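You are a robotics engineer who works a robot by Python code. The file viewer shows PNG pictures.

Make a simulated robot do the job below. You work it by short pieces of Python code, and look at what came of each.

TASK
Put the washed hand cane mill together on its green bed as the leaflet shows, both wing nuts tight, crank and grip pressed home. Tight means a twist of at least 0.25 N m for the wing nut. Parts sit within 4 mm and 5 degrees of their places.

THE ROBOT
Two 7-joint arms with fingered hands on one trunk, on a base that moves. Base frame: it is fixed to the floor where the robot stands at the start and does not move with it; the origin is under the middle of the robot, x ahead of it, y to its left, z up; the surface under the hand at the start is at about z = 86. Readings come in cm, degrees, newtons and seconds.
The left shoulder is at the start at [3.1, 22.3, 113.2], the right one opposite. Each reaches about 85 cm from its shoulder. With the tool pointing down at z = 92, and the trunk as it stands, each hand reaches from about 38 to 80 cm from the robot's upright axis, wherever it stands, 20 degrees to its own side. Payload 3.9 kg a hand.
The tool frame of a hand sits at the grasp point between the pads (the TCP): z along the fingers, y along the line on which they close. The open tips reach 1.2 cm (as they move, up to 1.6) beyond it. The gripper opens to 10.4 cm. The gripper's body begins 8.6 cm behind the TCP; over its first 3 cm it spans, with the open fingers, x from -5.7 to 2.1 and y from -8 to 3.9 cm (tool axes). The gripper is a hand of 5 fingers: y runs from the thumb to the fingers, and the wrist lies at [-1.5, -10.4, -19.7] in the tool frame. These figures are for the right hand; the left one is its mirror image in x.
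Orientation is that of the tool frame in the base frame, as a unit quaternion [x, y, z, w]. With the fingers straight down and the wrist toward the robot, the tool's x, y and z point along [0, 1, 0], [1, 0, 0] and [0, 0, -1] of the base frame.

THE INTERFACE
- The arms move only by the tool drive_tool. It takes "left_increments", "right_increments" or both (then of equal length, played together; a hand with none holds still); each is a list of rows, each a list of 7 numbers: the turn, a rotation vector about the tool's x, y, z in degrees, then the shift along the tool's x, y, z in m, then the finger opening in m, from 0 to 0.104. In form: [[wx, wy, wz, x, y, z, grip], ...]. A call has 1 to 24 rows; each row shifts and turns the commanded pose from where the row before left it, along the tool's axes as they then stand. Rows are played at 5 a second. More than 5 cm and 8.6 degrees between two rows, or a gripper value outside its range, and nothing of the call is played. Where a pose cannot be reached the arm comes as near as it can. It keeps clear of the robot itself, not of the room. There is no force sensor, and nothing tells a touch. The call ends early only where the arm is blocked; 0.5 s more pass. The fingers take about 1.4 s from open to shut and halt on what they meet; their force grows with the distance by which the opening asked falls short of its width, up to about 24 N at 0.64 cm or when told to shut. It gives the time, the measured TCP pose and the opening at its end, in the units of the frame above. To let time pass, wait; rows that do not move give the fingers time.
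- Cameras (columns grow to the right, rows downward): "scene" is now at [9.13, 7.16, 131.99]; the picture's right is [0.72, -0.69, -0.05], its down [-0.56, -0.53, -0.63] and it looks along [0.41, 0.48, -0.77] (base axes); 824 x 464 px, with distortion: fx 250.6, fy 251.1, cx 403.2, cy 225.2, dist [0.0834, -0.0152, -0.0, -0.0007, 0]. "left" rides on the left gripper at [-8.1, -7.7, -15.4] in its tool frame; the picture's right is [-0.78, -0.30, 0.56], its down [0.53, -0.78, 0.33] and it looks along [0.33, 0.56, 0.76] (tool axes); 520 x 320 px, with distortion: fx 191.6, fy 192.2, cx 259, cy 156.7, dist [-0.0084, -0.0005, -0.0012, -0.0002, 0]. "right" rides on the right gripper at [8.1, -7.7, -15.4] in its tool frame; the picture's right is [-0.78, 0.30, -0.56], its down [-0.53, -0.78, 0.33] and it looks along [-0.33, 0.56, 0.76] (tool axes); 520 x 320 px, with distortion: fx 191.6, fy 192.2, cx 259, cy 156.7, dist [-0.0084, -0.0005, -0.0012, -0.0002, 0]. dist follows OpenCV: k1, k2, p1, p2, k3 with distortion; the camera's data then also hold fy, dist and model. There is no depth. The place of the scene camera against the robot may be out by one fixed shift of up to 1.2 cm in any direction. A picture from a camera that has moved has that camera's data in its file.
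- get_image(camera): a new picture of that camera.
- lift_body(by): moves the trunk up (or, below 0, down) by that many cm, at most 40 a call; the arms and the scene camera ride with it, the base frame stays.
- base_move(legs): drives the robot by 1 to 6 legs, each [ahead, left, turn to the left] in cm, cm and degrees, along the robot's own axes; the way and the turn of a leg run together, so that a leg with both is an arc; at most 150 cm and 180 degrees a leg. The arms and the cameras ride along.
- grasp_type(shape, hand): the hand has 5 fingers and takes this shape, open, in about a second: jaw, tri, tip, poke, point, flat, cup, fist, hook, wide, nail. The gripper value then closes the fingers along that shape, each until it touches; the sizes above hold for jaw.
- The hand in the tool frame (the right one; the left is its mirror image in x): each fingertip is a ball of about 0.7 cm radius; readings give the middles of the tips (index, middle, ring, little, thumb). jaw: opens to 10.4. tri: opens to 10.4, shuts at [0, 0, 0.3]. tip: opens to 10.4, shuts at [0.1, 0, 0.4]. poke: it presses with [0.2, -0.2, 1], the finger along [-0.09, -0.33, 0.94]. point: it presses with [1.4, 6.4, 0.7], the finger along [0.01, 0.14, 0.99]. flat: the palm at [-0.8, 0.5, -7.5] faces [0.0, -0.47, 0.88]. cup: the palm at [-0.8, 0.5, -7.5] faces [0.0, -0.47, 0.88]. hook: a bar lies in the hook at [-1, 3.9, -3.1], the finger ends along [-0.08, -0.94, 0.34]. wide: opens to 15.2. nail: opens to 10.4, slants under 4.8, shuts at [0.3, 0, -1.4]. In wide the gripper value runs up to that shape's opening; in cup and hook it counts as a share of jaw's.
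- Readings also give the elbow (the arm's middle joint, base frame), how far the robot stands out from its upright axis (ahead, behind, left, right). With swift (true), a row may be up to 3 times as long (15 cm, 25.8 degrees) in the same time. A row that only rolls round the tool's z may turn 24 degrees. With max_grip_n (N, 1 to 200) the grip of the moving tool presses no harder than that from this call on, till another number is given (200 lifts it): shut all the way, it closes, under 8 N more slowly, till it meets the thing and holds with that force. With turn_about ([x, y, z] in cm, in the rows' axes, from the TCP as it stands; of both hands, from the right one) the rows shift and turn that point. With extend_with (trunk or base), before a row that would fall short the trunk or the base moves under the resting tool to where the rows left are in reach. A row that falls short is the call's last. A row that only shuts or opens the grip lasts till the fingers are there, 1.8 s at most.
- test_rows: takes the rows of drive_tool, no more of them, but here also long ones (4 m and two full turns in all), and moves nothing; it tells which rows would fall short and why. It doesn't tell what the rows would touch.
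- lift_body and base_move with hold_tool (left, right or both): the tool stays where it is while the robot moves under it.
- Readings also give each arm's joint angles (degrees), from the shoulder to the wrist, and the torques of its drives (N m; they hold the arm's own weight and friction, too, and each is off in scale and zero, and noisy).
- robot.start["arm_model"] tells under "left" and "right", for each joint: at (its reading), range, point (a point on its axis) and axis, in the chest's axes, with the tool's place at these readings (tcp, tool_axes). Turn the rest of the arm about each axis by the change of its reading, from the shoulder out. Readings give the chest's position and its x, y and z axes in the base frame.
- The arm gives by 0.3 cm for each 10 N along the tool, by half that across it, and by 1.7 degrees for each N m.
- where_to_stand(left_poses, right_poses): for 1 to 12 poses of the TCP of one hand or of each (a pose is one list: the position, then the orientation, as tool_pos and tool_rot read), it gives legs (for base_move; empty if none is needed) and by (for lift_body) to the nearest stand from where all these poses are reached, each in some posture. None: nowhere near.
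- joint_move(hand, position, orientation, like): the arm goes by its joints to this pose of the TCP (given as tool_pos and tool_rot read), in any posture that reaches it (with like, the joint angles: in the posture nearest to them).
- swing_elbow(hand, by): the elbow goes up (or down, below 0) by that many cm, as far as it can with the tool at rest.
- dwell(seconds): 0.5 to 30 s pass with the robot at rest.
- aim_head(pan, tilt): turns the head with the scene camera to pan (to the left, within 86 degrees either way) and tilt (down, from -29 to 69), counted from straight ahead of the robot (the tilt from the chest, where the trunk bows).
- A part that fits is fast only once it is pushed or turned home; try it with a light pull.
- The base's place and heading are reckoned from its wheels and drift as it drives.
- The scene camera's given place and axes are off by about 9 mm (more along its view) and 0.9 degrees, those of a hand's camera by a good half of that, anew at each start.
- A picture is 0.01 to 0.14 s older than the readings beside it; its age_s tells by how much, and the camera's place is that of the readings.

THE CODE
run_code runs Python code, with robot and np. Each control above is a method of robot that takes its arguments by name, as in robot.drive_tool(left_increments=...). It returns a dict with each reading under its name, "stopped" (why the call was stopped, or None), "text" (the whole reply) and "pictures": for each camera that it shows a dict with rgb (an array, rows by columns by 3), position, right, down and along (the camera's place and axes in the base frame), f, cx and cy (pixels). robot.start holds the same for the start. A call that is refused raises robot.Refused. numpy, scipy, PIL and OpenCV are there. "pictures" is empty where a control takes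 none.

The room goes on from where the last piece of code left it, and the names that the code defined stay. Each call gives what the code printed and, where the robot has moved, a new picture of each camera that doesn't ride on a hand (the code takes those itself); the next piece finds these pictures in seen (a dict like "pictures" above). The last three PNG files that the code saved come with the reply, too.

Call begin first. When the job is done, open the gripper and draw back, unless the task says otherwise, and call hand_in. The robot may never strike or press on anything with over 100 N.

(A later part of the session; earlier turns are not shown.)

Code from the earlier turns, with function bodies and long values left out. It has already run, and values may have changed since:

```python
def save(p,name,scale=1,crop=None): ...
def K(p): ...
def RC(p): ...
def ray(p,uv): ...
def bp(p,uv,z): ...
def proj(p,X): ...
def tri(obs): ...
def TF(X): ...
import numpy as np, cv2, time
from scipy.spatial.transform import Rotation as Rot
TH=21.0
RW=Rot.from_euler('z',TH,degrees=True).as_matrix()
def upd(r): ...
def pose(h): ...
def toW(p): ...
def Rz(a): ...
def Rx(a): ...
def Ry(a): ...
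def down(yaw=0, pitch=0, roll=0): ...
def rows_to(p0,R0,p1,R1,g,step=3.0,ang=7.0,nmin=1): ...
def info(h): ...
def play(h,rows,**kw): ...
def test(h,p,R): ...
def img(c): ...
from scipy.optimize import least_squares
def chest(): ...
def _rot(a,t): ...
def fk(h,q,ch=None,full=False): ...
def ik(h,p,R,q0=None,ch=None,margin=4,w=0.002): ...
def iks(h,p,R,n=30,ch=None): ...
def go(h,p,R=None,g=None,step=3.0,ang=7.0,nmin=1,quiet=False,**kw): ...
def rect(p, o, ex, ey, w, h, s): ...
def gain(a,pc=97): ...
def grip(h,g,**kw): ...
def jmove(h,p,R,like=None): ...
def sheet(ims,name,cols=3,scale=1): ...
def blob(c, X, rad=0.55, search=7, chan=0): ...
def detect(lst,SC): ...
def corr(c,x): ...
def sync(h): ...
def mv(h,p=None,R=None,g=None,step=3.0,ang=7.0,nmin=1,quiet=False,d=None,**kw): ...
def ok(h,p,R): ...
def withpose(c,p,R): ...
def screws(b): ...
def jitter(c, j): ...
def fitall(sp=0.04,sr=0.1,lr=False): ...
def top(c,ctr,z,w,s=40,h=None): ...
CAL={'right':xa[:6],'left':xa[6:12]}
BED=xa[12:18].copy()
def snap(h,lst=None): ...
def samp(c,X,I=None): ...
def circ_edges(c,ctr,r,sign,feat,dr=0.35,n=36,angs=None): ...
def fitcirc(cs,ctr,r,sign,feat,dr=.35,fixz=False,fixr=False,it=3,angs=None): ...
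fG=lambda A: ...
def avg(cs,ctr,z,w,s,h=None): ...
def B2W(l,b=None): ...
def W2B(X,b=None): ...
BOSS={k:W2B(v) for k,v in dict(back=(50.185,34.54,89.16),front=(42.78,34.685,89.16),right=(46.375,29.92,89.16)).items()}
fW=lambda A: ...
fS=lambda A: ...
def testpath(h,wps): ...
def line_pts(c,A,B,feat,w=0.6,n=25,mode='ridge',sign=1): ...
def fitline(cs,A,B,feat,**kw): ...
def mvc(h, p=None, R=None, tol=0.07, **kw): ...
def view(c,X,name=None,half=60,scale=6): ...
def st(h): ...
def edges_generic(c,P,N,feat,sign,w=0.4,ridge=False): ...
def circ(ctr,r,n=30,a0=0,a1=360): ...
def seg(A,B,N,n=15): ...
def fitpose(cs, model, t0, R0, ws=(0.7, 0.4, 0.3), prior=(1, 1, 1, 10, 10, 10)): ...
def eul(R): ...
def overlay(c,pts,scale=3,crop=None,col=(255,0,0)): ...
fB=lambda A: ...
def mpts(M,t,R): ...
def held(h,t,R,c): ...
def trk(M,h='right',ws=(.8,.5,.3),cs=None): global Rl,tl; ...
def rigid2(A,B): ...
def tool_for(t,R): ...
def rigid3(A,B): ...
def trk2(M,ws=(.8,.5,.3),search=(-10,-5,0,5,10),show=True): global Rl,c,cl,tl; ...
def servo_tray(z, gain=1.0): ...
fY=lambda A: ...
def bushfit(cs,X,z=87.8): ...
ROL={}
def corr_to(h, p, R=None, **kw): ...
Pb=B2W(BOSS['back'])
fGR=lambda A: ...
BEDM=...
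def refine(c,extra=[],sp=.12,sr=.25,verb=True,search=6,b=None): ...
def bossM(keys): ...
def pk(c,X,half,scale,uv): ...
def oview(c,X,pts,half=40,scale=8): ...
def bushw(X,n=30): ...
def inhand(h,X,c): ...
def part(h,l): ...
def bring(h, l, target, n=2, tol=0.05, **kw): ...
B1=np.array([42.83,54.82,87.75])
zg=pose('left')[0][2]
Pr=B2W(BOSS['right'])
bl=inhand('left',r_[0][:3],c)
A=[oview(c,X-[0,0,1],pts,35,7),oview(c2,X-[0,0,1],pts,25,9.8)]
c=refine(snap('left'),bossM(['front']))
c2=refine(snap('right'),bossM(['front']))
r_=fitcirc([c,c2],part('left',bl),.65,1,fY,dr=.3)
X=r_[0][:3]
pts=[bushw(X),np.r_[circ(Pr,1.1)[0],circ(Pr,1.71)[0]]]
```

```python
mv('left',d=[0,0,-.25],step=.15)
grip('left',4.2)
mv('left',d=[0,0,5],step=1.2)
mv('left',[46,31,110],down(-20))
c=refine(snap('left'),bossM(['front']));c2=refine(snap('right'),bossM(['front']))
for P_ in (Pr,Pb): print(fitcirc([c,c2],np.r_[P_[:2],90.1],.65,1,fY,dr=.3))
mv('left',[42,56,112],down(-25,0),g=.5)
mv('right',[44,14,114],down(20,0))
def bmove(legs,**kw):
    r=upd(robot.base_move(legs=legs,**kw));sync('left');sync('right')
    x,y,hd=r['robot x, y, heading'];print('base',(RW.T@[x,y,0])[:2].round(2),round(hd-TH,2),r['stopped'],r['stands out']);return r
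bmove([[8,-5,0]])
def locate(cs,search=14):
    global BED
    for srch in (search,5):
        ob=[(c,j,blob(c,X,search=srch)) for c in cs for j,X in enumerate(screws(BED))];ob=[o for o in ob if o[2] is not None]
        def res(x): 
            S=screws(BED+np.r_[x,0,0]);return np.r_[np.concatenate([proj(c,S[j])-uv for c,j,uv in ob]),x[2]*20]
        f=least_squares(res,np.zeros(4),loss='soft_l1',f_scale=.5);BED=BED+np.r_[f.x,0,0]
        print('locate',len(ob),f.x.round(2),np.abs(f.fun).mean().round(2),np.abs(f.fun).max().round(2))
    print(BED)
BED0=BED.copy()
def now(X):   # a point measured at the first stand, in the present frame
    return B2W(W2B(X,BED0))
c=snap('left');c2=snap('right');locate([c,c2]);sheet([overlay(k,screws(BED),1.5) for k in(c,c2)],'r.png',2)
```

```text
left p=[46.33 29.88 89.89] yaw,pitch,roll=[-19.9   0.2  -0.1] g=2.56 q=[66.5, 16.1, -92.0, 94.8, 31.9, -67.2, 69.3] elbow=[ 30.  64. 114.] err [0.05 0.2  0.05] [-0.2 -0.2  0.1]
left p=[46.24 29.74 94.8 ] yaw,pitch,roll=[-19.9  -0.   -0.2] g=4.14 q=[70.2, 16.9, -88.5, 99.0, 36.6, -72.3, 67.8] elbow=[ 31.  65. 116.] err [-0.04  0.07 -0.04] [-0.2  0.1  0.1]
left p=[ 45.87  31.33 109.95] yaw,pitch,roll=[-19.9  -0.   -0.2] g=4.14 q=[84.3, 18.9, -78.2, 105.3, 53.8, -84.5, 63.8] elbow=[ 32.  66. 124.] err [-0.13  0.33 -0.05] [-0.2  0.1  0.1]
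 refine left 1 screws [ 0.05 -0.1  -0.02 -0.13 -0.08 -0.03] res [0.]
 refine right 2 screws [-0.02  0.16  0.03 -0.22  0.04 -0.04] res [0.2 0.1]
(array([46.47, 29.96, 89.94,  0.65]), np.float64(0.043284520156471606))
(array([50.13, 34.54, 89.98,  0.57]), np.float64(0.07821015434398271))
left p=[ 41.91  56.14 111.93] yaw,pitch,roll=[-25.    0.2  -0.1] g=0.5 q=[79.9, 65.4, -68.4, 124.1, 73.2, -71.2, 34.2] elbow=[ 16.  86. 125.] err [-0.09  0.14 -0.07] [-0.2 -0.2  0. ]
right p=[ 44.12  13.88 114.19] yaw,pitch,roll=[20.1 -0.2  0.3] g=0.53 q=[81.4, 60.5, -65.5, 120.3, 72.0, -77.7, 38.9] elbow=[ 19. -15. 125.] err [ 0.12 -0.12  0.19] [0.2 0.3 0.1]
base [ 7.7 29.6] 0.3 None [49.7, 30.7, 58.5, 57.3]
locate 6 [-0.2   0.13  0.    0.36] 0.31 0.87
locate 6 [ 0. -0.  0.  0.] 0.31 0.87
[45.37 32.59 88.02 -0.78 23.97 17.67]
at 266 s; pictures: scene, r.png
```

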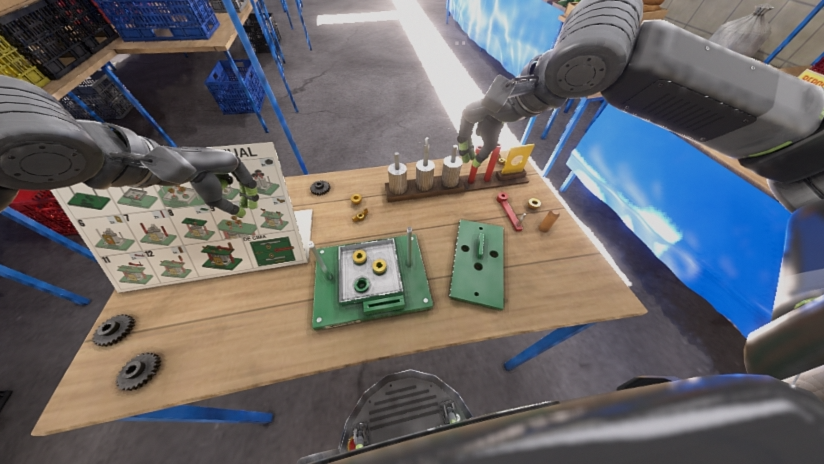

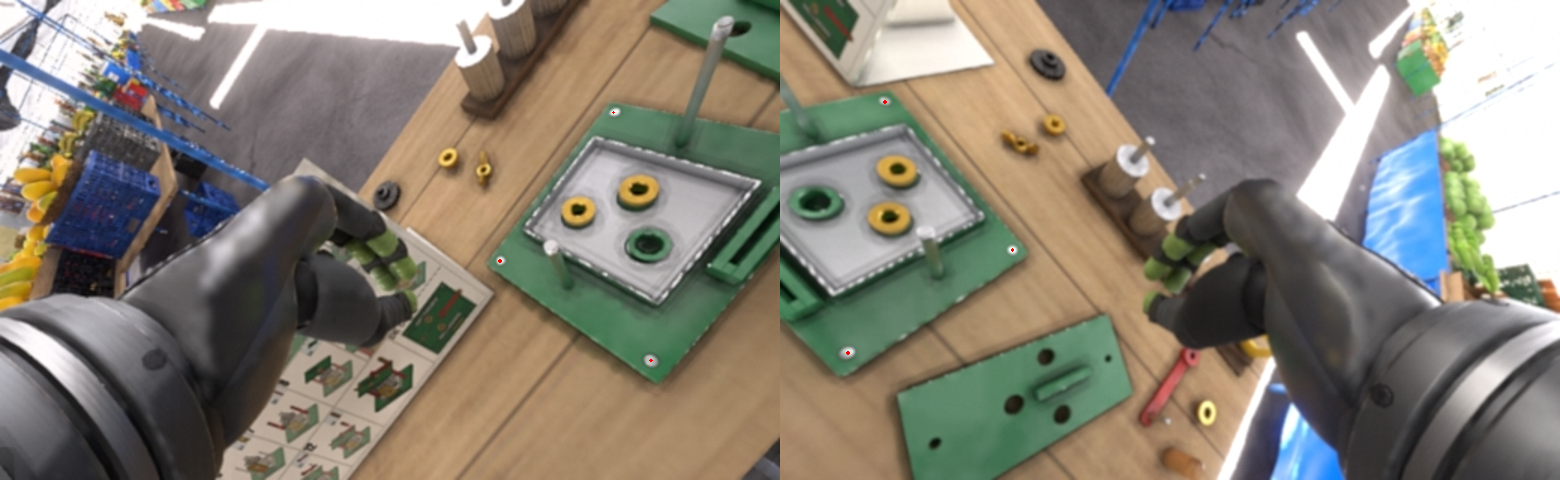

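```python
mv('left',[44,56,110],down(-35,5))
B2=now([72.78,34.1,87.75])
mv('right',[68,32,110],down(0),g=4.4)
mv('right',[B2[0],B2[1],94],down(0)); c=snap('right'); X=bushfit([c],B2,87.75)
save(oview(c,X,[bushw(X)],60,6),'r.png')
```

```text
left p=[ 44.06  55.98 110.11] yaw,pitch,roll=[-34.7   5.2  -0. ] g=0.5 q=[72.4, 86.1, -67.4, 132.7, 83.0, -53.3, 14.2] elbow=[ 13.  84. 127.] err [ 0.06 -0.02  0.11] [-0.1 -0.2  0.3]
right p=[ 67.94  32.03 109.96] yaw,pitch,roll=[ 0.   0.  -0.3] g=4.45 q=[85.2, 7.5, -76.9, 70.0, 48.6, -81.9, 60.9] elbow=[ 41.   5. 125.] err [-0.06  0.03 -0.04] [-0.3 -0.   0. ]
right p=[72.53 34.49 93.82] yaw,pitch,roll=[ 0.   0.  -0.3] g=4.45 q=[73.2, -5.5, -81.9, 40.4, 41.5, -59.7, 56.0] elbow=[ 40.  13. 118.] err [-0.04  0.09 -0.18] [-0.3 -0.   0. ]
(array([72.88, 33.94, 87.75,  1.7 ]), np.float64(0.03137671032167011)) (array([72.91, 33.97, 87.75,  0.74]), np.float64(0.04250650311633086))
at 272 s; pictures: scene, r.png
```

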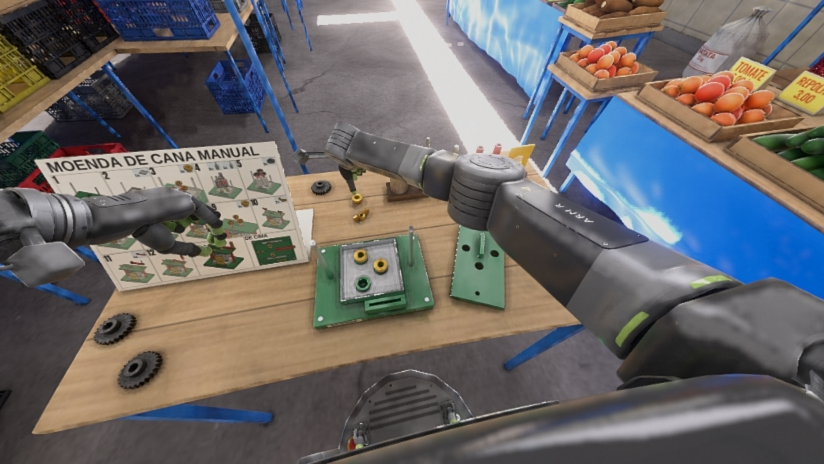

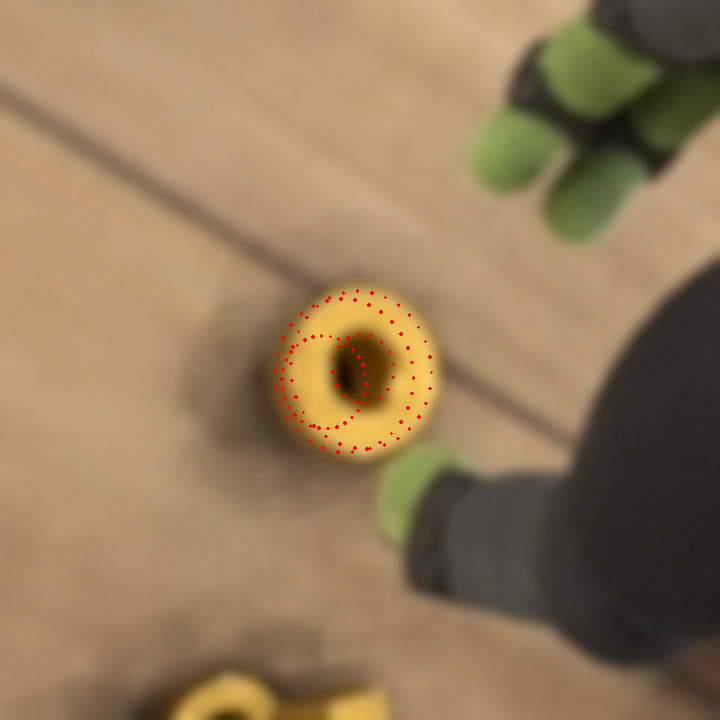

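```python
mv('right',[72.85,34.05,90],step=1.5); c=snap('right'); X=bushfit([c],X,87.75)
bring('right',np.zeros(3),np.r_[X[:2]+[-.03,.05],87.7],step=1.0)
c=snap('right'); X=bushfit([c],X,87.75);print(info('right'))
save(oview(c,X,[bushw(X)],50,7),'r.png')
```

```text
right p=[72.9  34.12 89.88] yaw,pitch,roll=[ 0.   0.  -0.3] g=4.45 q=[69.9, -8.4, -82.1, 32.5, 40.1, -53.7, 54.2] elbow=[ 39.  14. 116.] err [ 0.05  0.07 -0.12] [-0.3 -0.   0. ]
(array([72.75, 33.94, 87.75,  1.71]), np.float64(0.048409695488336735)) (array([72.76, 33.93, 87.75,  0.79]), np.float64(0.03570966689729593))
at [72.73 33.88 87.73] off [-0.   -0.1   0.03]
(array([72.73, 34.04, 87.75,  1.81]), np.float64(0.08901213937311436)) (array([72.78, 33.86, 87.75,  0.84]), np.float64(0.03453276245175951))
right p=[72.73 33.88 87.73] yaw,pitch,roll=[ 0.   0.  -0.3] g=4.45 q=[68.1, -9.6, -82.2, 29.1, 39.1, -50.9, 53.9] elbow=[ 38.  15. 115.]
at 275 s; pictures: scene, r.png
```

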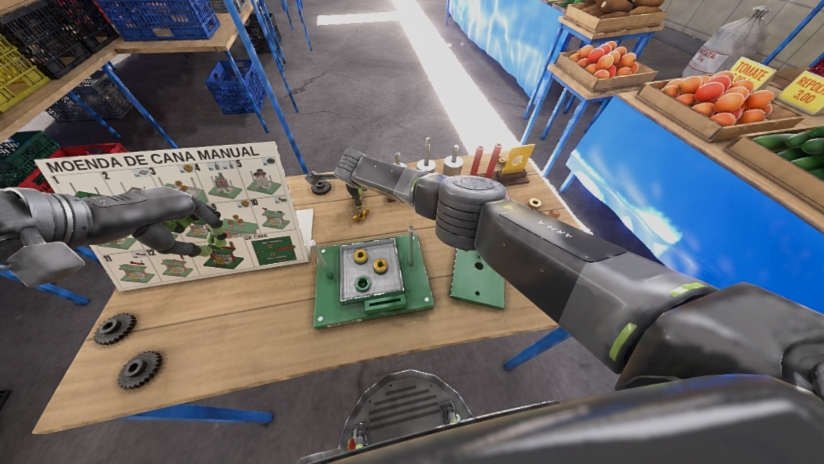

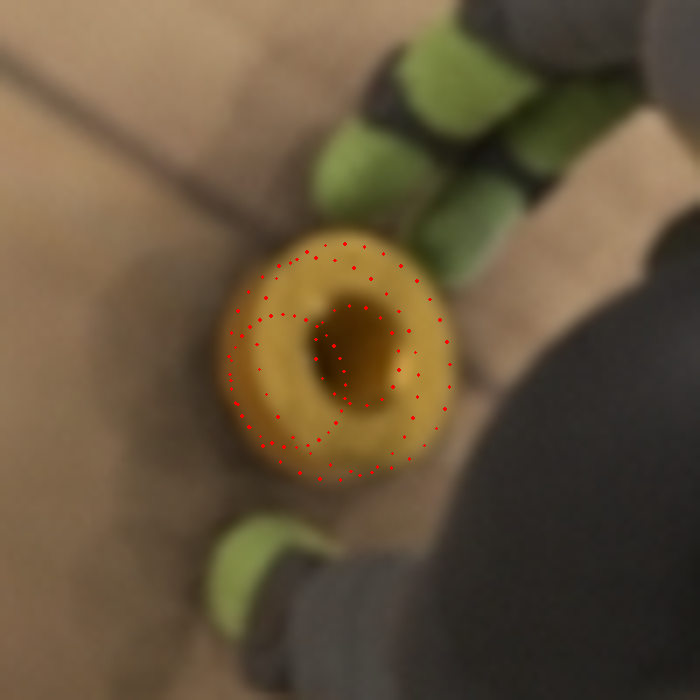

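```python
mv('right',d=[0.03,0.05,-.05],quiet=True)
grip('right',0,max_grip_n=12); st('right'); zg=pose('right')[0][2]
mv('right',d=[0,0,4],step=.8)
mv('right',[66,33,109],down(5))
Pf=B2W(BOSS['front'])
mv('right',[Pf[0],Pf[1],108],down(25))
mv('right',[Pf[0],Pf[1],92.5],down(25),step=2)
c=refine(snap('right'),BEDM);c2=refine(snap('left'),BEDM)
bl=np.array([0,0,-(87.85-zg)]);X=part('right',bl)
r_=fitcirc([c,c2],X,.65,1,fY,dr=.3);print(X,r_,Pf);X=r_[0][:3]
pts=[bushw(X),np.r_[circ(Pf,1.1)[0],circ(Pf,1.71)[0]]]
sheet([oview(c,X-[0,0,1],pts,45,7),oview(c2,X-[0,0,1],pts,30,10.5)],'r.png',2)
```

```text
right p=[72.77 34.1  87.72] yaw,pitch,roll=[ 0.  -0.1 -0.3] g=2.64 q=[68.1, -10.1, -82.1, 28.4, 39.2, -50.6, 53.6] elbow=[ 38.  15. 115.] tips [[0.9, 2.03, 0.39], [-0.93, 2.07, 0.45], [-2.5, -0.67, -5.71], [-3.6, -0.8, -6.36], [-0.03, -2.04, 0.31]] tq [14.43, -2.51, 2.35, 1.75, -0.52, 0.38, -0.02]
right p=[72.73 34.01 91.62] yaw,pitch,roll=[ 0.  -0.1 -0.3] g=2.57 q=[71.9, -5.9, -84.0, 38.0, 41.9, -56.6, 56.3] elbow=[ 39.  13. 117.] err [ 0.01 -0.03 -0.12] [-0.3  0.1  0. ]
right p=[ 65.9   33.12 109.  ] yaw,pitch,roll=[ 5. -0.  0.] g=2.64 q=[83.0, 9.2, -76.1, 75.9, 48.1, -81.4, 59.7] elbow=[ 41.   4. 124.] err [-0.1   0.12  0.  ] [ 0.  0. -0.]
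right p=[ 42.5   34.85 108.14] yaw,pitch,roll=[24.8 -0.3  0. ] g=2.64 q=[80.2, 16.6, -79.1, 124.5, 50.0, -94.8, 76.6] elbow=[ 40.  -0. 122.] err [-0.06  0.05  0.14] [-0.1  0.2 -0.2]
right p=[42.51 34.88 92.41] yaw,pitch,roll=[24.8 -0.3  0. ] g=2.64 q=[65.2, 18.7, -95.5, 117.7, 26.9, -81.0, 78.9] elbow=[ 37.  -1. 113.] err [-0.05  0.08 -0.09] [-0.1  0.2 -0.2]
 refine right 1 screws [-0.04  0.06  0.06 -0.02  0.28  0.48] res [0.1]
 refine left 3 screws [-0.09 -0.07  0.04 -0.03  0.12  0.35] res [0.4 0.1 0.5]
[42.51 34.88 92.54] (array([42.4 , 35.11, 92.79,  0.75]), np.float64(0.04269337943921431)) [42.56 34.8  89.17]
at 285 s; pictures: scene, r.png
```

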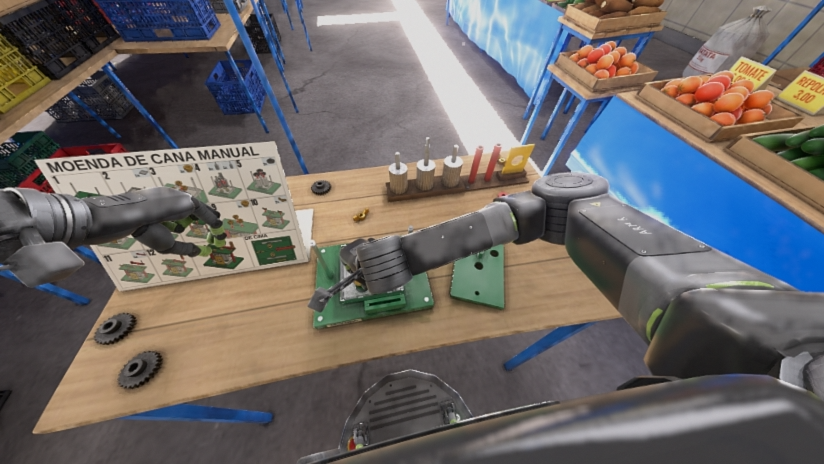

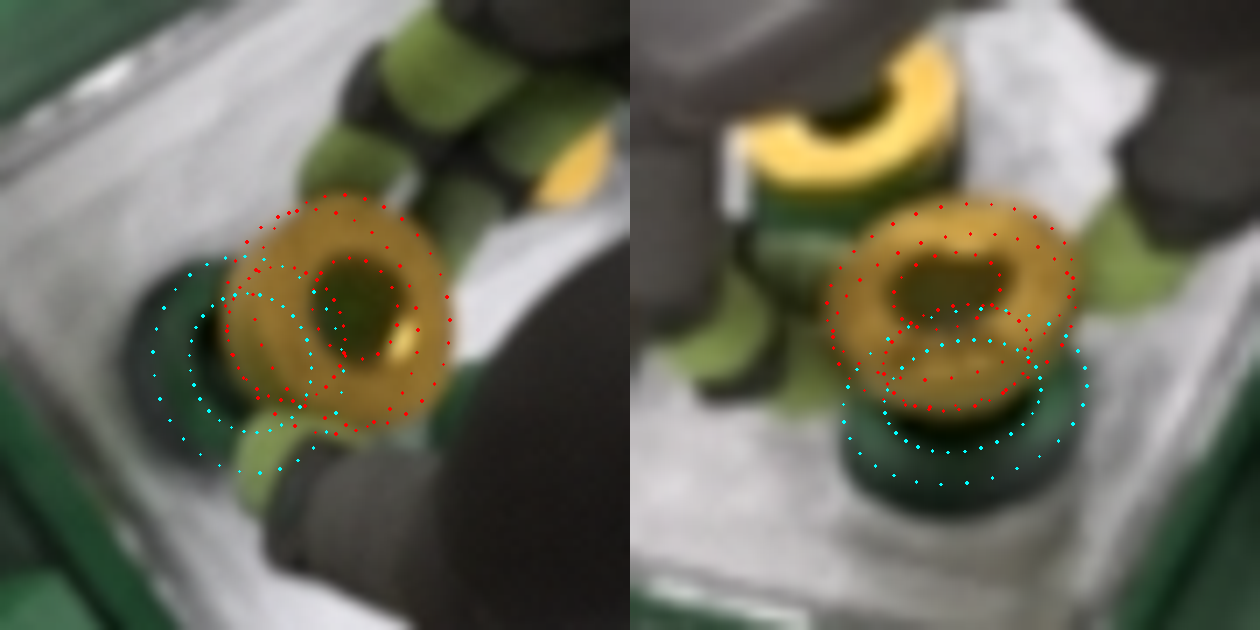

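```python
HIST=[]
def snap(h,lst=None):
    c=img(h); p,R=pose(h); c['tp']=p;c['tR']=R;c['h']=h
    c=corr(c,CAL[h]);HIST.append(c)
    if lst is not None: lst.append(c)
    return c
def locate(cs=None,search=6):
    global BED
    cs=HIST[-24:] if cs is None else cs
    for srch in (search,4):
        ob=[];use=[]
        for c in cs:
            o=[(len(use),j,blob(c,X,search=srch)) for j,X in enumerate(screws(BED))];o=[k for k in o if k[2] is not None]
            if o: use.append(c);ob+=o
        def res(x):
            S=screws(BED+np.r_[x[:4],0,0]);J=x[4:].reshape(-1,6);k=[jitter(c,j) for c,j in zip(use,J)]
            return np.r_[np.concatenate([proj(k[i],S[j])-uv for i,j,uv in ob])/.2,(J/[.07,.07,.07,.15,.15,.15]).ravel(),x[2]*30]
        f=least_squares(res,np.zeros(4+6*len(use)),loss='soft_l1');BED=BED+np.r_[f.x[:4],0,0]
    print('locate',len(use),'views',len(ob),'marks',BED.round(2),'res',(.2*np.abs(f.fun[:2*len(ob)])).max().round(2))
def bmove(legs,**kw):
    r=upd(robot.base_move(legs=legs,**kw));sync('left');sync('right');HIST.clear()
    x,y,hd=r['robot x, y, heading'];print('base',(RW.T@[x,y,0])[:2].round(2),round(hd-TH,2),r['stopped'],r['stands out']);return r
snap('left');snap('right')
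mv('right',d=[.05,-.2,-1.15],step=.6)
snap('left');snap('right');locate();Pf=B2W(BOSS['front'])
c=refine(HIST[-1],BEDM);c2=refine(HIST[-2],BEDM)
X=part('right',bl);r_=fitcirc([c,c2],X+[0,0,.05],.65,1,fY,dr=.3,fixz=True);print(X,r_,Pf);X=r_[0][:3]
pts=[bushw(X),np.r_[circ(Pf,1.1)[0],circ(Pf,1.71)[0]]]
sheet([oview(c,X-[0,0,1],pts,45,7),oview(c2,X-[0,0,1],pts,30,10.5)],'r.png',2)
```

```text
right p=[42.53 34.67 91.23] yaw,pitch,roll=[24.8 -0.3  0. ] g=2.64 q=[64.1, 19.1, -96.2, 116.8, 25.5, -79.8, 78.8] elbow=[ 37.  -1. 113.] err [-0.08  0.07 -0.12] [-0.1  0.2 -0.2]
locate 4 views 9 marks [45.32 32.48 87.99 -1.35 23.97 17.67] res 0.46
 refine right 2 screws [-0.06  0.06 -0.09 -0.31  0.12  0.21] res [0.3 2.1]
 refine left 3 screws [-0.   -0.13  0.02 -0.07 -0.08 -0.17] res [0.3 0.1 0.4]
[42.53 34.67 91.36] (array([42.45, 34.89, 91.41,  0.71]), np.float64(0.0635109473760217)) [42.54 34.72 89.14]
at 286 s; pictures: scene, r.png
```

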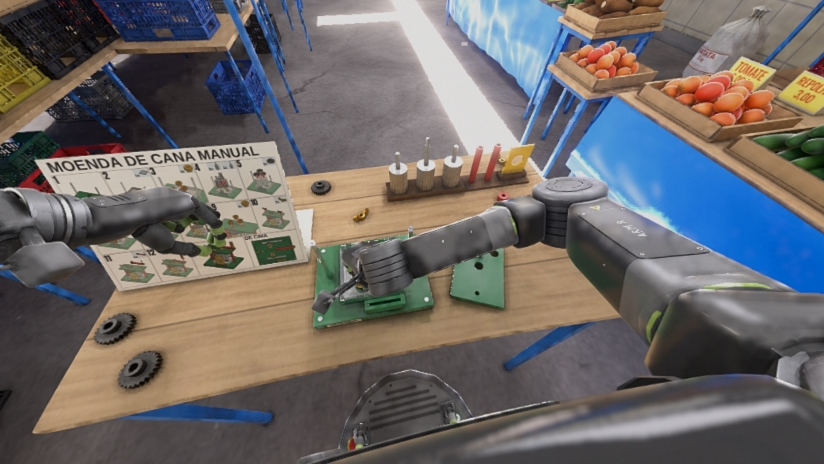

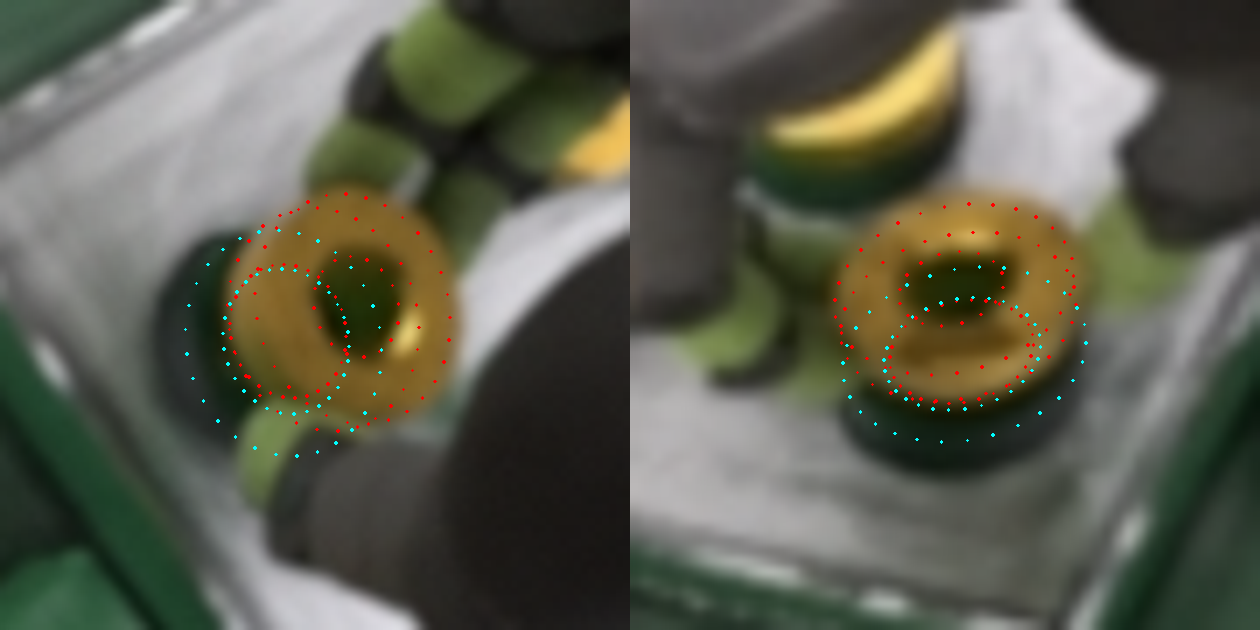

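```python
mv('right',d=[.05,-.08,-1.3],step=.3);st('right')
c=refine(snap('right'),BEDM);c2=refine(snap('left'),BEDM)
X=part('right',bl);r_=fitcirc([c,c2],X+[0,0,.05],.65,1,fY,dr=.3);print(X,r_,Pf);X=r_[0][:3]
pts=[bushw(np.r_[Pf[:2],90.05])]
sheet([oview(c,X-[0,0,1],pts,35,7),oview(c2,X-[0,0,1],pts,25,9.8)],'r.png',2)
```

```text
right p=[42.69 34.66 90.43] yaw,pitch,roll=[25.   0.4 -0.1] g=2.71 q=[63.0, 19.2, -96.8, 115.8, 23.6, -78.6, 78.8] elbow=[ 37.  -1. 112.] err [0.02 0.15 0.38] [ 0.1 -0.4 -0. ]
right p=[42.69 34.66 90.43] yaw,pitch,roll=[25.   0.4 -0.1] g=2.71 q=[63.0, 19.2, -96.8, 115.8, 23.6, -78.6, 78.8] elbow=[ 37.  -1. 112.] tips [[0.9, 2.03, 0.39], [-0.88, 1.77, 0.18], [-2.51, -0.49, -6.5], [-3.68, -0.54, -7.03], [-0.09, -2.14, 0.26]] tq [7.02, -0.31, 2.13, 1.9, 0.38, 0.03, -0.02]
 refine right 2 screws [-0.02  0.2  -0.11 -0.01  0.8   0.33] res [0.5 1.8]
 refine left 4 screws [-0.11 -0.17 -0.07  0.08  0.16 -0.17] res [0.4 0.2 0.  0.4]
[42.69 34.66 90.56] (array([42.38, 35.05, 90.79,  0.67]), np.float64(0.047182466649241694)) [42.54 34.72 89.14]
at 287 s; pictures: scene, r.png
```

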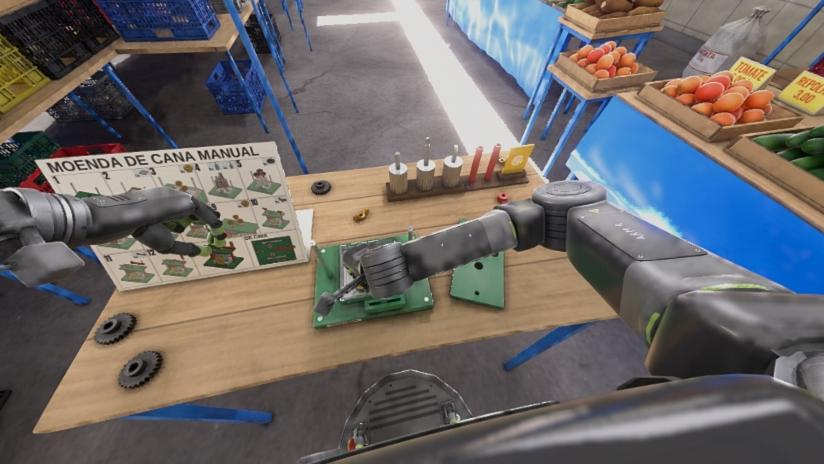

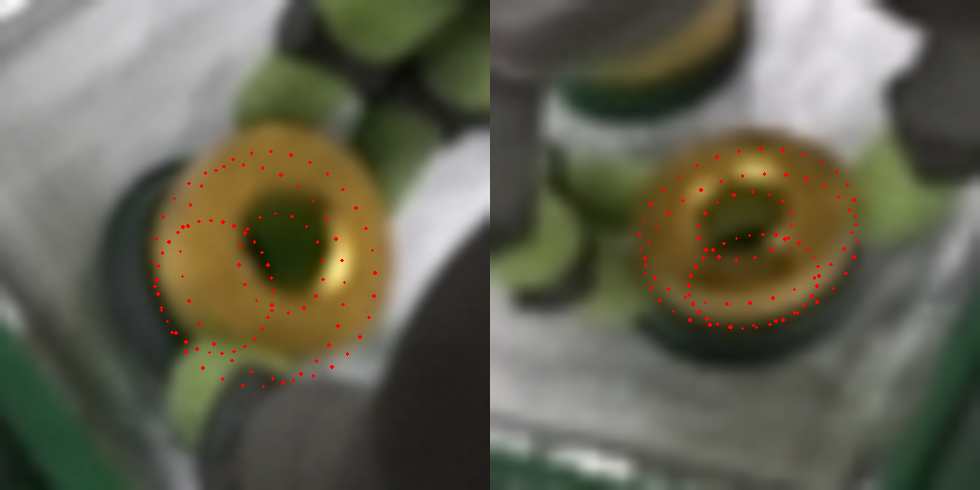

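```python
mv('right',d=[0,0,.5],step=.25)
grip('right',4.2)
c=refine(snap('right'),BEDM);c2=refine(snap('left'),BEDM)
X=np.r_[Pf[:2],90.05];r_=fitcirc([c,c2],X,.65,1,fY,dr=.3);print(r_,Pf)
pts=[bushw(X)]
sheet([oview(c,X-[0,0,1],pts,35,7),oview(c2,X-[0,0,1],pts,25,9.8)],'r.png',2)
```

```text
right p=[42.5  34.57 90.52] yaw,pitch,roll=[25. -0.  0.] g=2.64 q=[63.1, 19.2, -96.6, 116.2, 24.1, -79.0, 78.7] elbow=[ 37.  -1. 112.] err [-0.16  0.06 -0.03] [ 0.  0. -0.]
 refine right 1 screws [-0.3   0.1  -0.02  0.14 -0.05  0.01] res [0.1]
 refine left 4 screws [-0.11 -0.2  -0.03  0.15  0.19 -0.19] res [0.4 0.2 0.1 0.4]
(array([42.52, 34.77, 90.11,  0.69]), np.float64(0.040835473151860646)) [42.54 34.72 89.14]
at 289 s; pictures: scene, r.png
```

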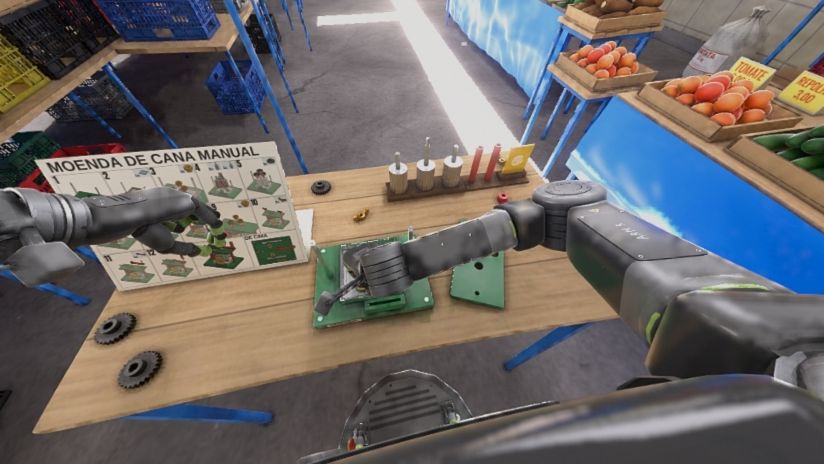

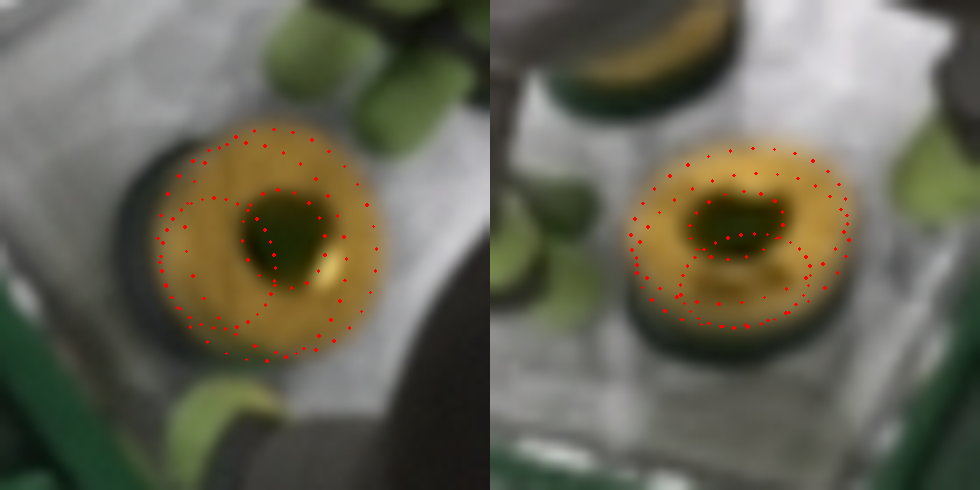

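```python
mv('right',d=[0,0,5],step=1.2)
mv('right',[44,33,109],down(20));snap('right');snap('left')
mv('right',[54,24,111],down(0),g=3.0);snap('right');snap('left');locate()
R1=now(ROL['R1'][:3]);print(R1)
mv('right',[68,17,110],down(0));W3=[snap('right')]
mv('right',[R1[0],R1[1],105],down(0));snap('right',W3)
r_=fitcirc(W3,R1,2.8,-1,fW,dr=.5);print(r_)
r_=fitcirc(W3[1:],R1,2.8,-1,fW,dr=.5,fixz=True);print(r_);X=r_[0][:3]
def rollw(X,L=5.2): return np.r_[circ(X,2.8,40)[0],circ(X,.6,12)[0],circ(X+[0,0,L],.6,12)[0],circ(X-[0,0,8],2.8,40)[0]]
sheet([oview(k,X,[rollw(X)],60,6) for k in W3],'r.png',2)
```

```text
right p=[42.64 34.64 95.47] yaw,pitch,roll=[24.8 -0.1  0.1] g=4.25 q=[67.7, 19.1, -92.4, 120.3, 30.9, -83.8, 77.9] elbow=[ 38.  -1. 115.] err [-0.03  0.12 -0.08] [-0.   0.2 -0.2]
right p=[ 43.99  33.06 108.78] yaw,pitch,roll=[20.  -0.1 -0.2] g=4.25 q=[80.8, 18.8, -77.9, 124.3, 50.7, -96.7, 78.3] elbow=[ 40.  -1. 122.] err [-0.01  0.06 -0.22] [-0.2  0.  -0. ]
right p=[ 54.02  24.11 110.81] yaw,pitch,roll=[-0.1 -0.2 -0.3] g=2.85 q=[82.7, 28.7, -74.5, 113.3, 51.7, -97.4, 77.0] elbow=[ 38.  -6. 124.] err [ 0.02  0.11 -0.19] [-0.3  0.2 -0.1]
locate 12 views 32 marks [45.44 32.49 88.   -1.19 23.97 17.67] res 1.58
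[74.07 20.4  96.12]
right p=[ 67.91  16.79 109.67] yaw,pitch,roll=[-0.1 -0.3 -0.4] g=2.85 q=[82.8, 29.8, -73.7, 84.5, 52.9, -79.5, 52.9] elbow=[ 38.  -7. 124.] err [-0.09 -0.21 -0.33] [-0.4  0.3 -0.1]
right p=[ 73.98  20.28 104.79] yaw,pitch,roll=[-0.1 -0.3 -0.4] g=2.85 q=[81.4, 18.0, -76.9, 62.9, 51.4, -69.4, 47.5] elbow=[ 40.  -1. 122.] err [-0.09 -0.12 -0.21] [-0.4  0.3 -0.1]
(array([74.12, 20.26, 96.08,  2.81]), np.float64(0.03167259677236789))
(array([74.1 , 20.28, 96.12,  2.79]), np.float64(0.03142230928705958))
at 297 s; pictures: scene, r.png
```

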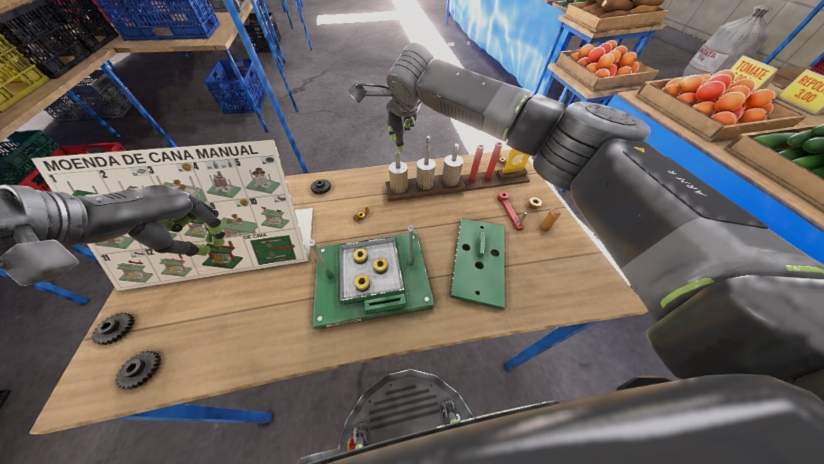

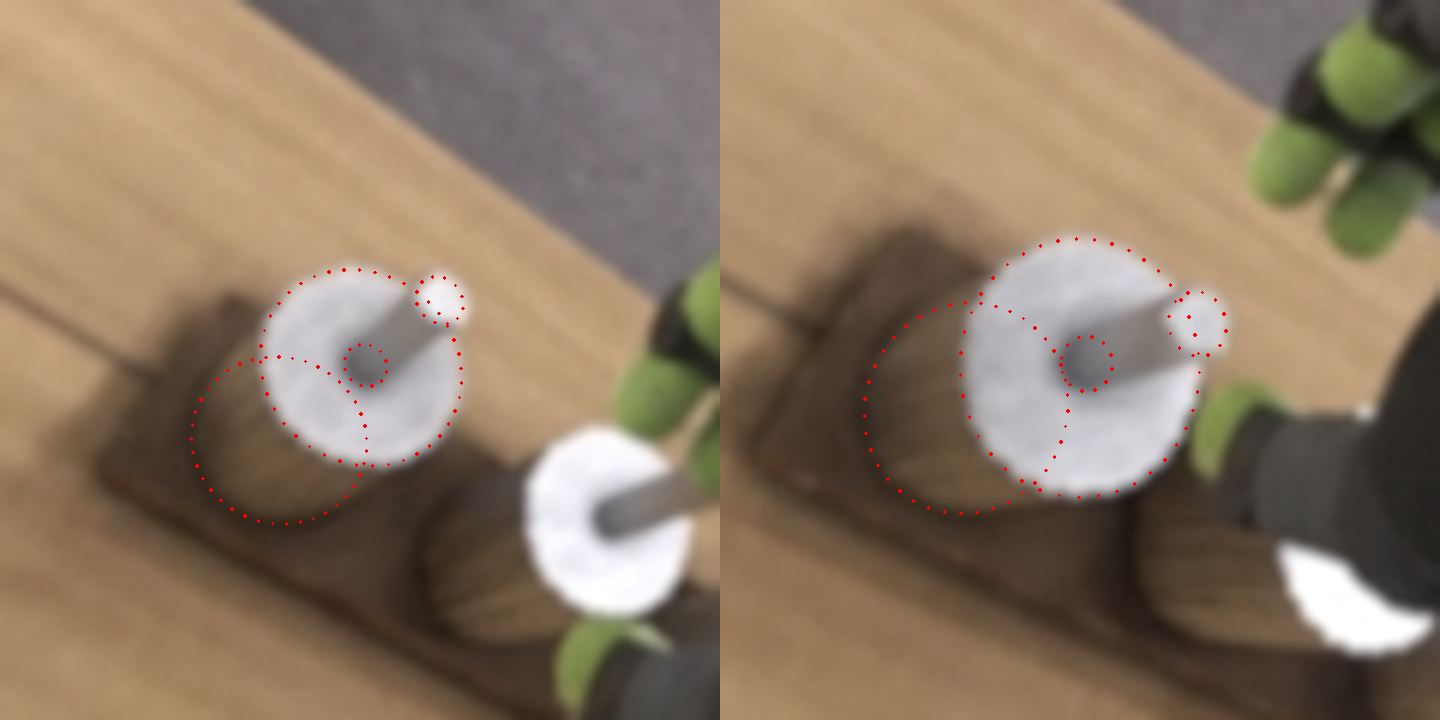

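```python
bring('right',np.zeros(3),np.r_[X[:2],100.0],step=1.2)
grip('right',0,max_grip_n=200); st('right'); c0=snap('right')
mv('right',d=[0,0,1],step=.4); c1=snap('right');st('right')
mv('right',d=[0,0,3.5],step=.6); c2=snap('right');st('right')
sheet([oview(k,k['tp']-[0,0,4],[rollw(k['tp']+X-c0['tp'])],50,5) for k in (c0,c1,c2)],'r.png',3)
```

```text
at [ 73.97  20.27 100.04] off [-0.13 -0.01  0.04]
right p=[73.94 20.23 99.99] yaw,pitch,roll=[-0.1 -0.2 -0.3] g=0.52 q=[76.9, 17.5, -77.7, 61.5, 48.1, -65.1, 48.7] elbow=[ 40.  -1. 119.] tips [[1.07, 1.02, 0.27], [-0.87, 0.43, 0.18], [-2.46, -0.69, -5.8], [-3.62, -0.85, -6.43], [0.0, -0.99, 0.23]] tq [15.31, 0.41, 5.19, 1.99, -0.69, 0.41, -0.03]
right p=[ 74.07  20.26 100.84] yaw,pitch,roll=[-0.1 -0.2 -0.3] g=0.16 q=[77.6, 17.6, -77.2, 61.9, 48.4, -66.0, 48.4] elbow=[ 40.  -1. 120.] err [-0.02 -0.   -0.36] [-0.3  0.2 -0.1]
right p=[ 74.07  20.26 100.84] yaw,pitch,roll=[-0.1 -0.2 -0.3] g=0.16 q=[77.6, 17.6, -77.2, 61.9, 48.4, -66.0, 48.4] elbow=[ 40.  -1. 120.] tips [[1.12, 1.12, 0.48], [-0.87, -0.01, 0.01], [-2.48, -0.58, -6.51], [-3.68, -0.64, -7.06], [-0.02, -0.67, 0.25]] tq [18.37, -0.39, 6.56, 2.31, -0.83, 0.65, -0.03]
right p=[ 74.07  20.21 104.49] yaw,pitch,roll=[-0.1 -0.2 -0.3] g=0.0 q=[80.7, 17.9, -76.5, 63.0, 50.6, -69.0, 47.6] elbow=[ 40.  -1. 122.] err [-0.02 -0.05 -0.21] [-0.3  0.2 -0.1]
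right p=[ 74.07  20.21 104.49] yaw,pitch,roll=[-0.1 -0.2 -0.3] g=0.0 q=[80.7, 17.9, -76.5, 63.0, 50.6, -69.0, 47.6] elbow=[ 40.  -1. 122.] tips [[1.02, 1.15, 0.63], [-0.86, -0.05, 0.06], [-2.51, -0.4, -6.52], [-3.68, -0.64, -7.06], [-0.02, -0.67, 0.25]] tq [17.98, 0.33, 6.39, 2.24, -0.89, 0.72, 0.07]
at 304 s; pictures: scene, r.png
```

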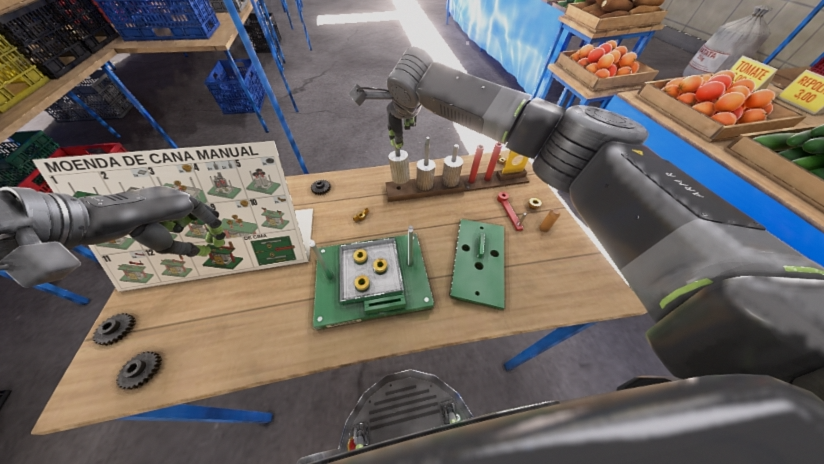

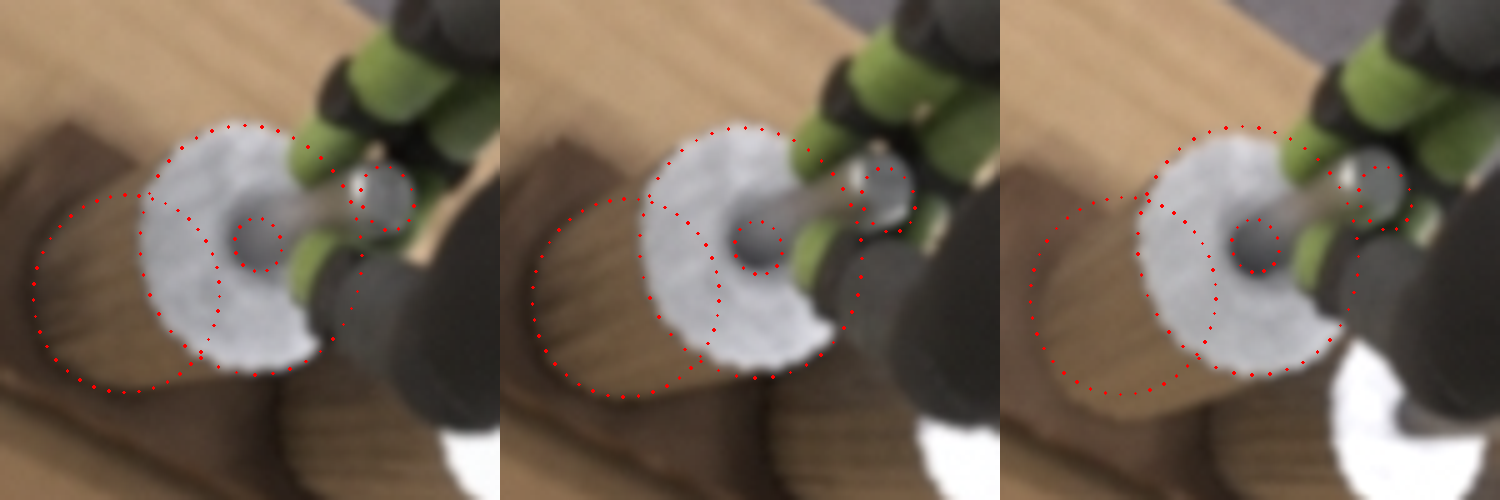

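```python
upd(robot.dwell(seconds=3)); c3=snap('right');st('right')
def axisR(ax):
    ax=np.array(ax,float)/np.linalg.norm(ax);return Rot.align_vectors([ax],[[0,0,1]])[0].as_matrix()
def cylsil(c,A,B,r,n=10):
    # silhouette points and outward normals of a cylinder A-B
    A=np.array(A,float);B=np.array(B,float);a=(B-A)/np.linalg.norm(B-A);w=c['position']-A;w-=a*(w@a);d=np.linalg.norm(w);w/=d;s_=np.cross(a,w)
    out=[]
    for sg in(1,-1):
        N=w*r/d+sg*s_*np.sqrt(1-(r/d)**2);out.append((A+np.linspace(0,1,n)[:,None]*(B-A)+r*N,np.tile(N,(n,1))))
    return out
def wire(c,t,R,parts):
    P_=[]
    for z0,z1,r in parts:
        n=int(12+r*10)
        P_+=[circ([0,0,z0],r,n)[0]@R.T+t,circ([0,0,z1],r,n)[0]@R.T+t]+[k[0] for k in cylsil(c,t+R[:,2]*z0,t+R[:,2]*z1,r,int(abs(z1-z0)*2)+2)]
    return np.concatenate(P_)
ROLP=lambda L:[(0,L,.6),(-8,0,2.8),(-9.7,-8,.6)]
sheet([view(k,k['tp']-[0,0,4],half=50,scale=7) for k in (c2,c3)],'r.png',2)
```

```text
right p=[ 74.06  20.2  104.47] yaw,pitch,roll=[-0.1 -0.1 -0.2] g=0.0 q=[80.6, 17.9, -76.5, 63.0, 50.6, -69.0, 47.6] elbow=[ 40.  -1. 122.] tips [[1.06, 1.27, 0.56], [-0.84, -0.26, -0.01], [-2.51, -0.4, -6.52], [-3.68, -0.64, -7.06], [0.09, -0.73, 0.22]] tq [18.34, -0.21, 6.63, 2.25, -0.99, 0.62, 0.08]
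at 307 s; pictures: scene, r.png
```

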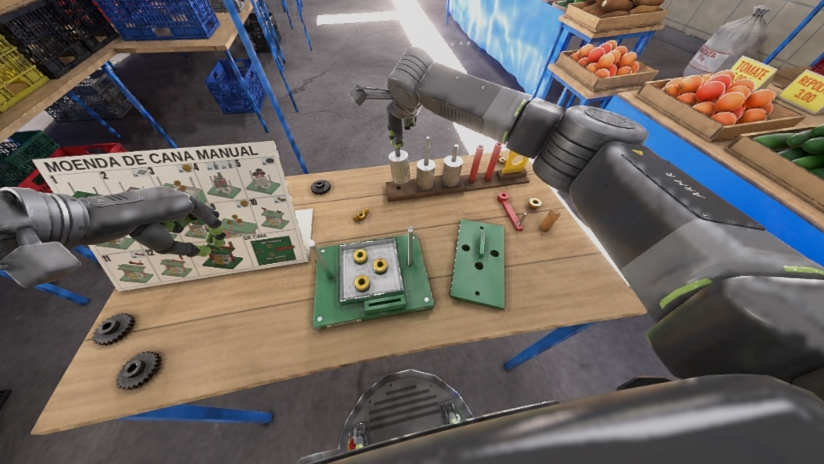

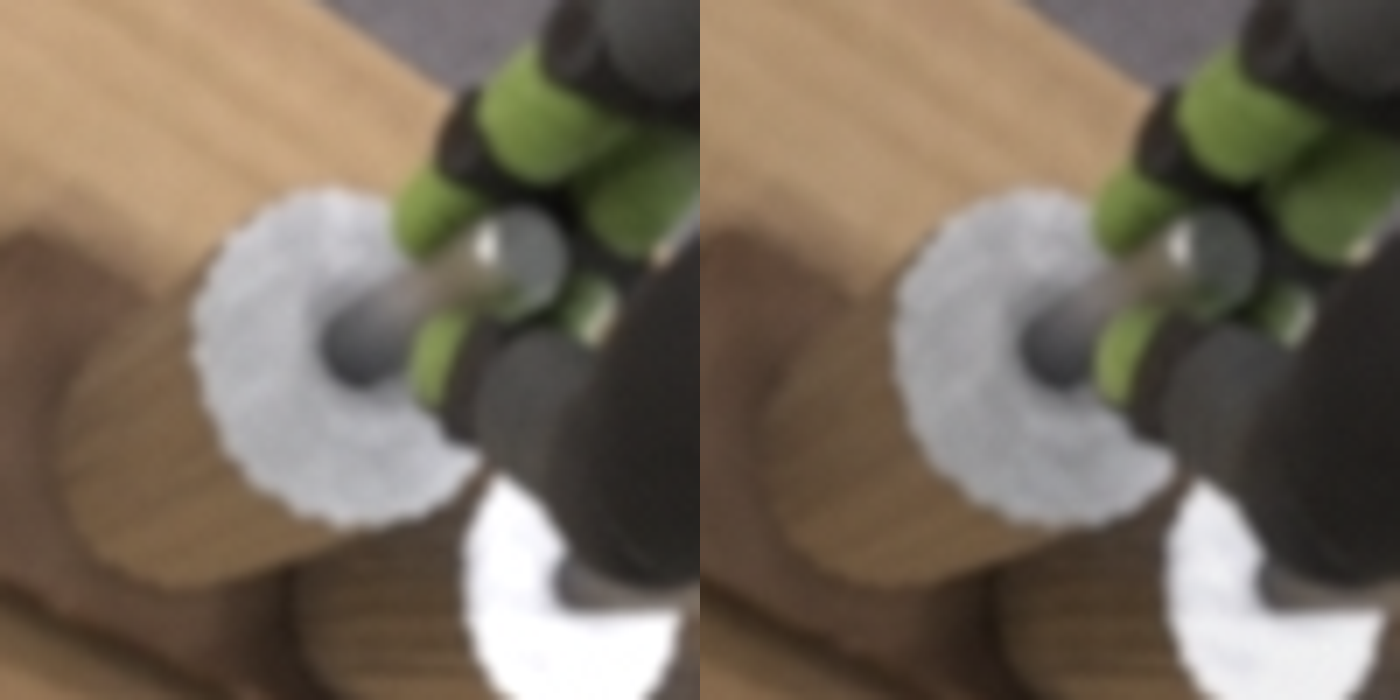

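```python
def cylres(c,t,R,z0,z1,r,uv):
    # pixel distance of points to the outline of a cylinder (convex hull of its two rims)
    P_=proj(c,np.r_[circ([0,0,z0],r,90)[0],circ([0,0,z1],r,90)[0]]@R.T+t).astype('f')
    hull=cv2.convexHull(P_*100)
    return np.array([cv2.pointPolygonTest(hull,(float(a*100),float(b*100)),True)/100 for a,b in uv])
def fitroller(c,t0,ax0,L,tipuv,siluv,zprior=None):
    x=np.r_[t0,ax0[:2]]
    for w in(.5,.3):
        R=axisR(np.r_[x[3:],1]);P_,N_=circ([0,0,0],2.8,48)
        good,uv=edges_generic(c,P_@R.T+x[:3],N_@R.T,fW,-1,w);uv=uv[good]
        def res(x):
            R=axisR(np.r_[x[3:],1])
            return np.r_[cylres(c,x[:3],R,0,0,2.8,uv)*.5,proj(c,x[:3]+R[:,2]*L)-tipuv,cylres(c,x[:3],R,-8,0,2.8,siluv),(x[2]-zprior)*5 if zprior else 0]
        f=least_squares(res,x,loss='cauchy',f_scale=.6,diff_step=None,x_scale=[1,1,1,.1,.1],jac=lambda x:np.array([(res(x+d)-res(x-d))/(2*d.sum()) for d in np.diag([.02,.02,.02,.003,.003])]).T);x=f.x
    return x[:3],axisR(np.r_[x[3:],1]),f
Xc=c3['tp']-[0,0,4]
sil=[pk(c3,Xc,50,7,u) for u in [(62,450),(100,550),(180,588),(290,562),(125,328)]]
t,R,f=fitroller(c3,c3['tp']+[0,0,-3.9],np.array([.05,.03,1]),5.3,pk(c3,Xc,50,7,(510,258)),sil,c3['tp'][2]-3.95)
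print(t,R[:,2],f.fun[-8:]);stub=t-R[:,2]*9.7;print('stub',stub,'hole',X)
save(oview(c3,Xc,[wire(c3,t,R,ROLP(5.3))],50,8),'r.png')
```

```text
[ 74.19  20.13 100.44] [0.05 0.07 1.  ] [ 2.15 -0.53  0.18 -0.15 -0.16 -0.08 -0.22 -0.41]
stub [73.72 19.41 90.78] hole [74.1  20.28 96.12]
at 307 s; pictures: r.png
```

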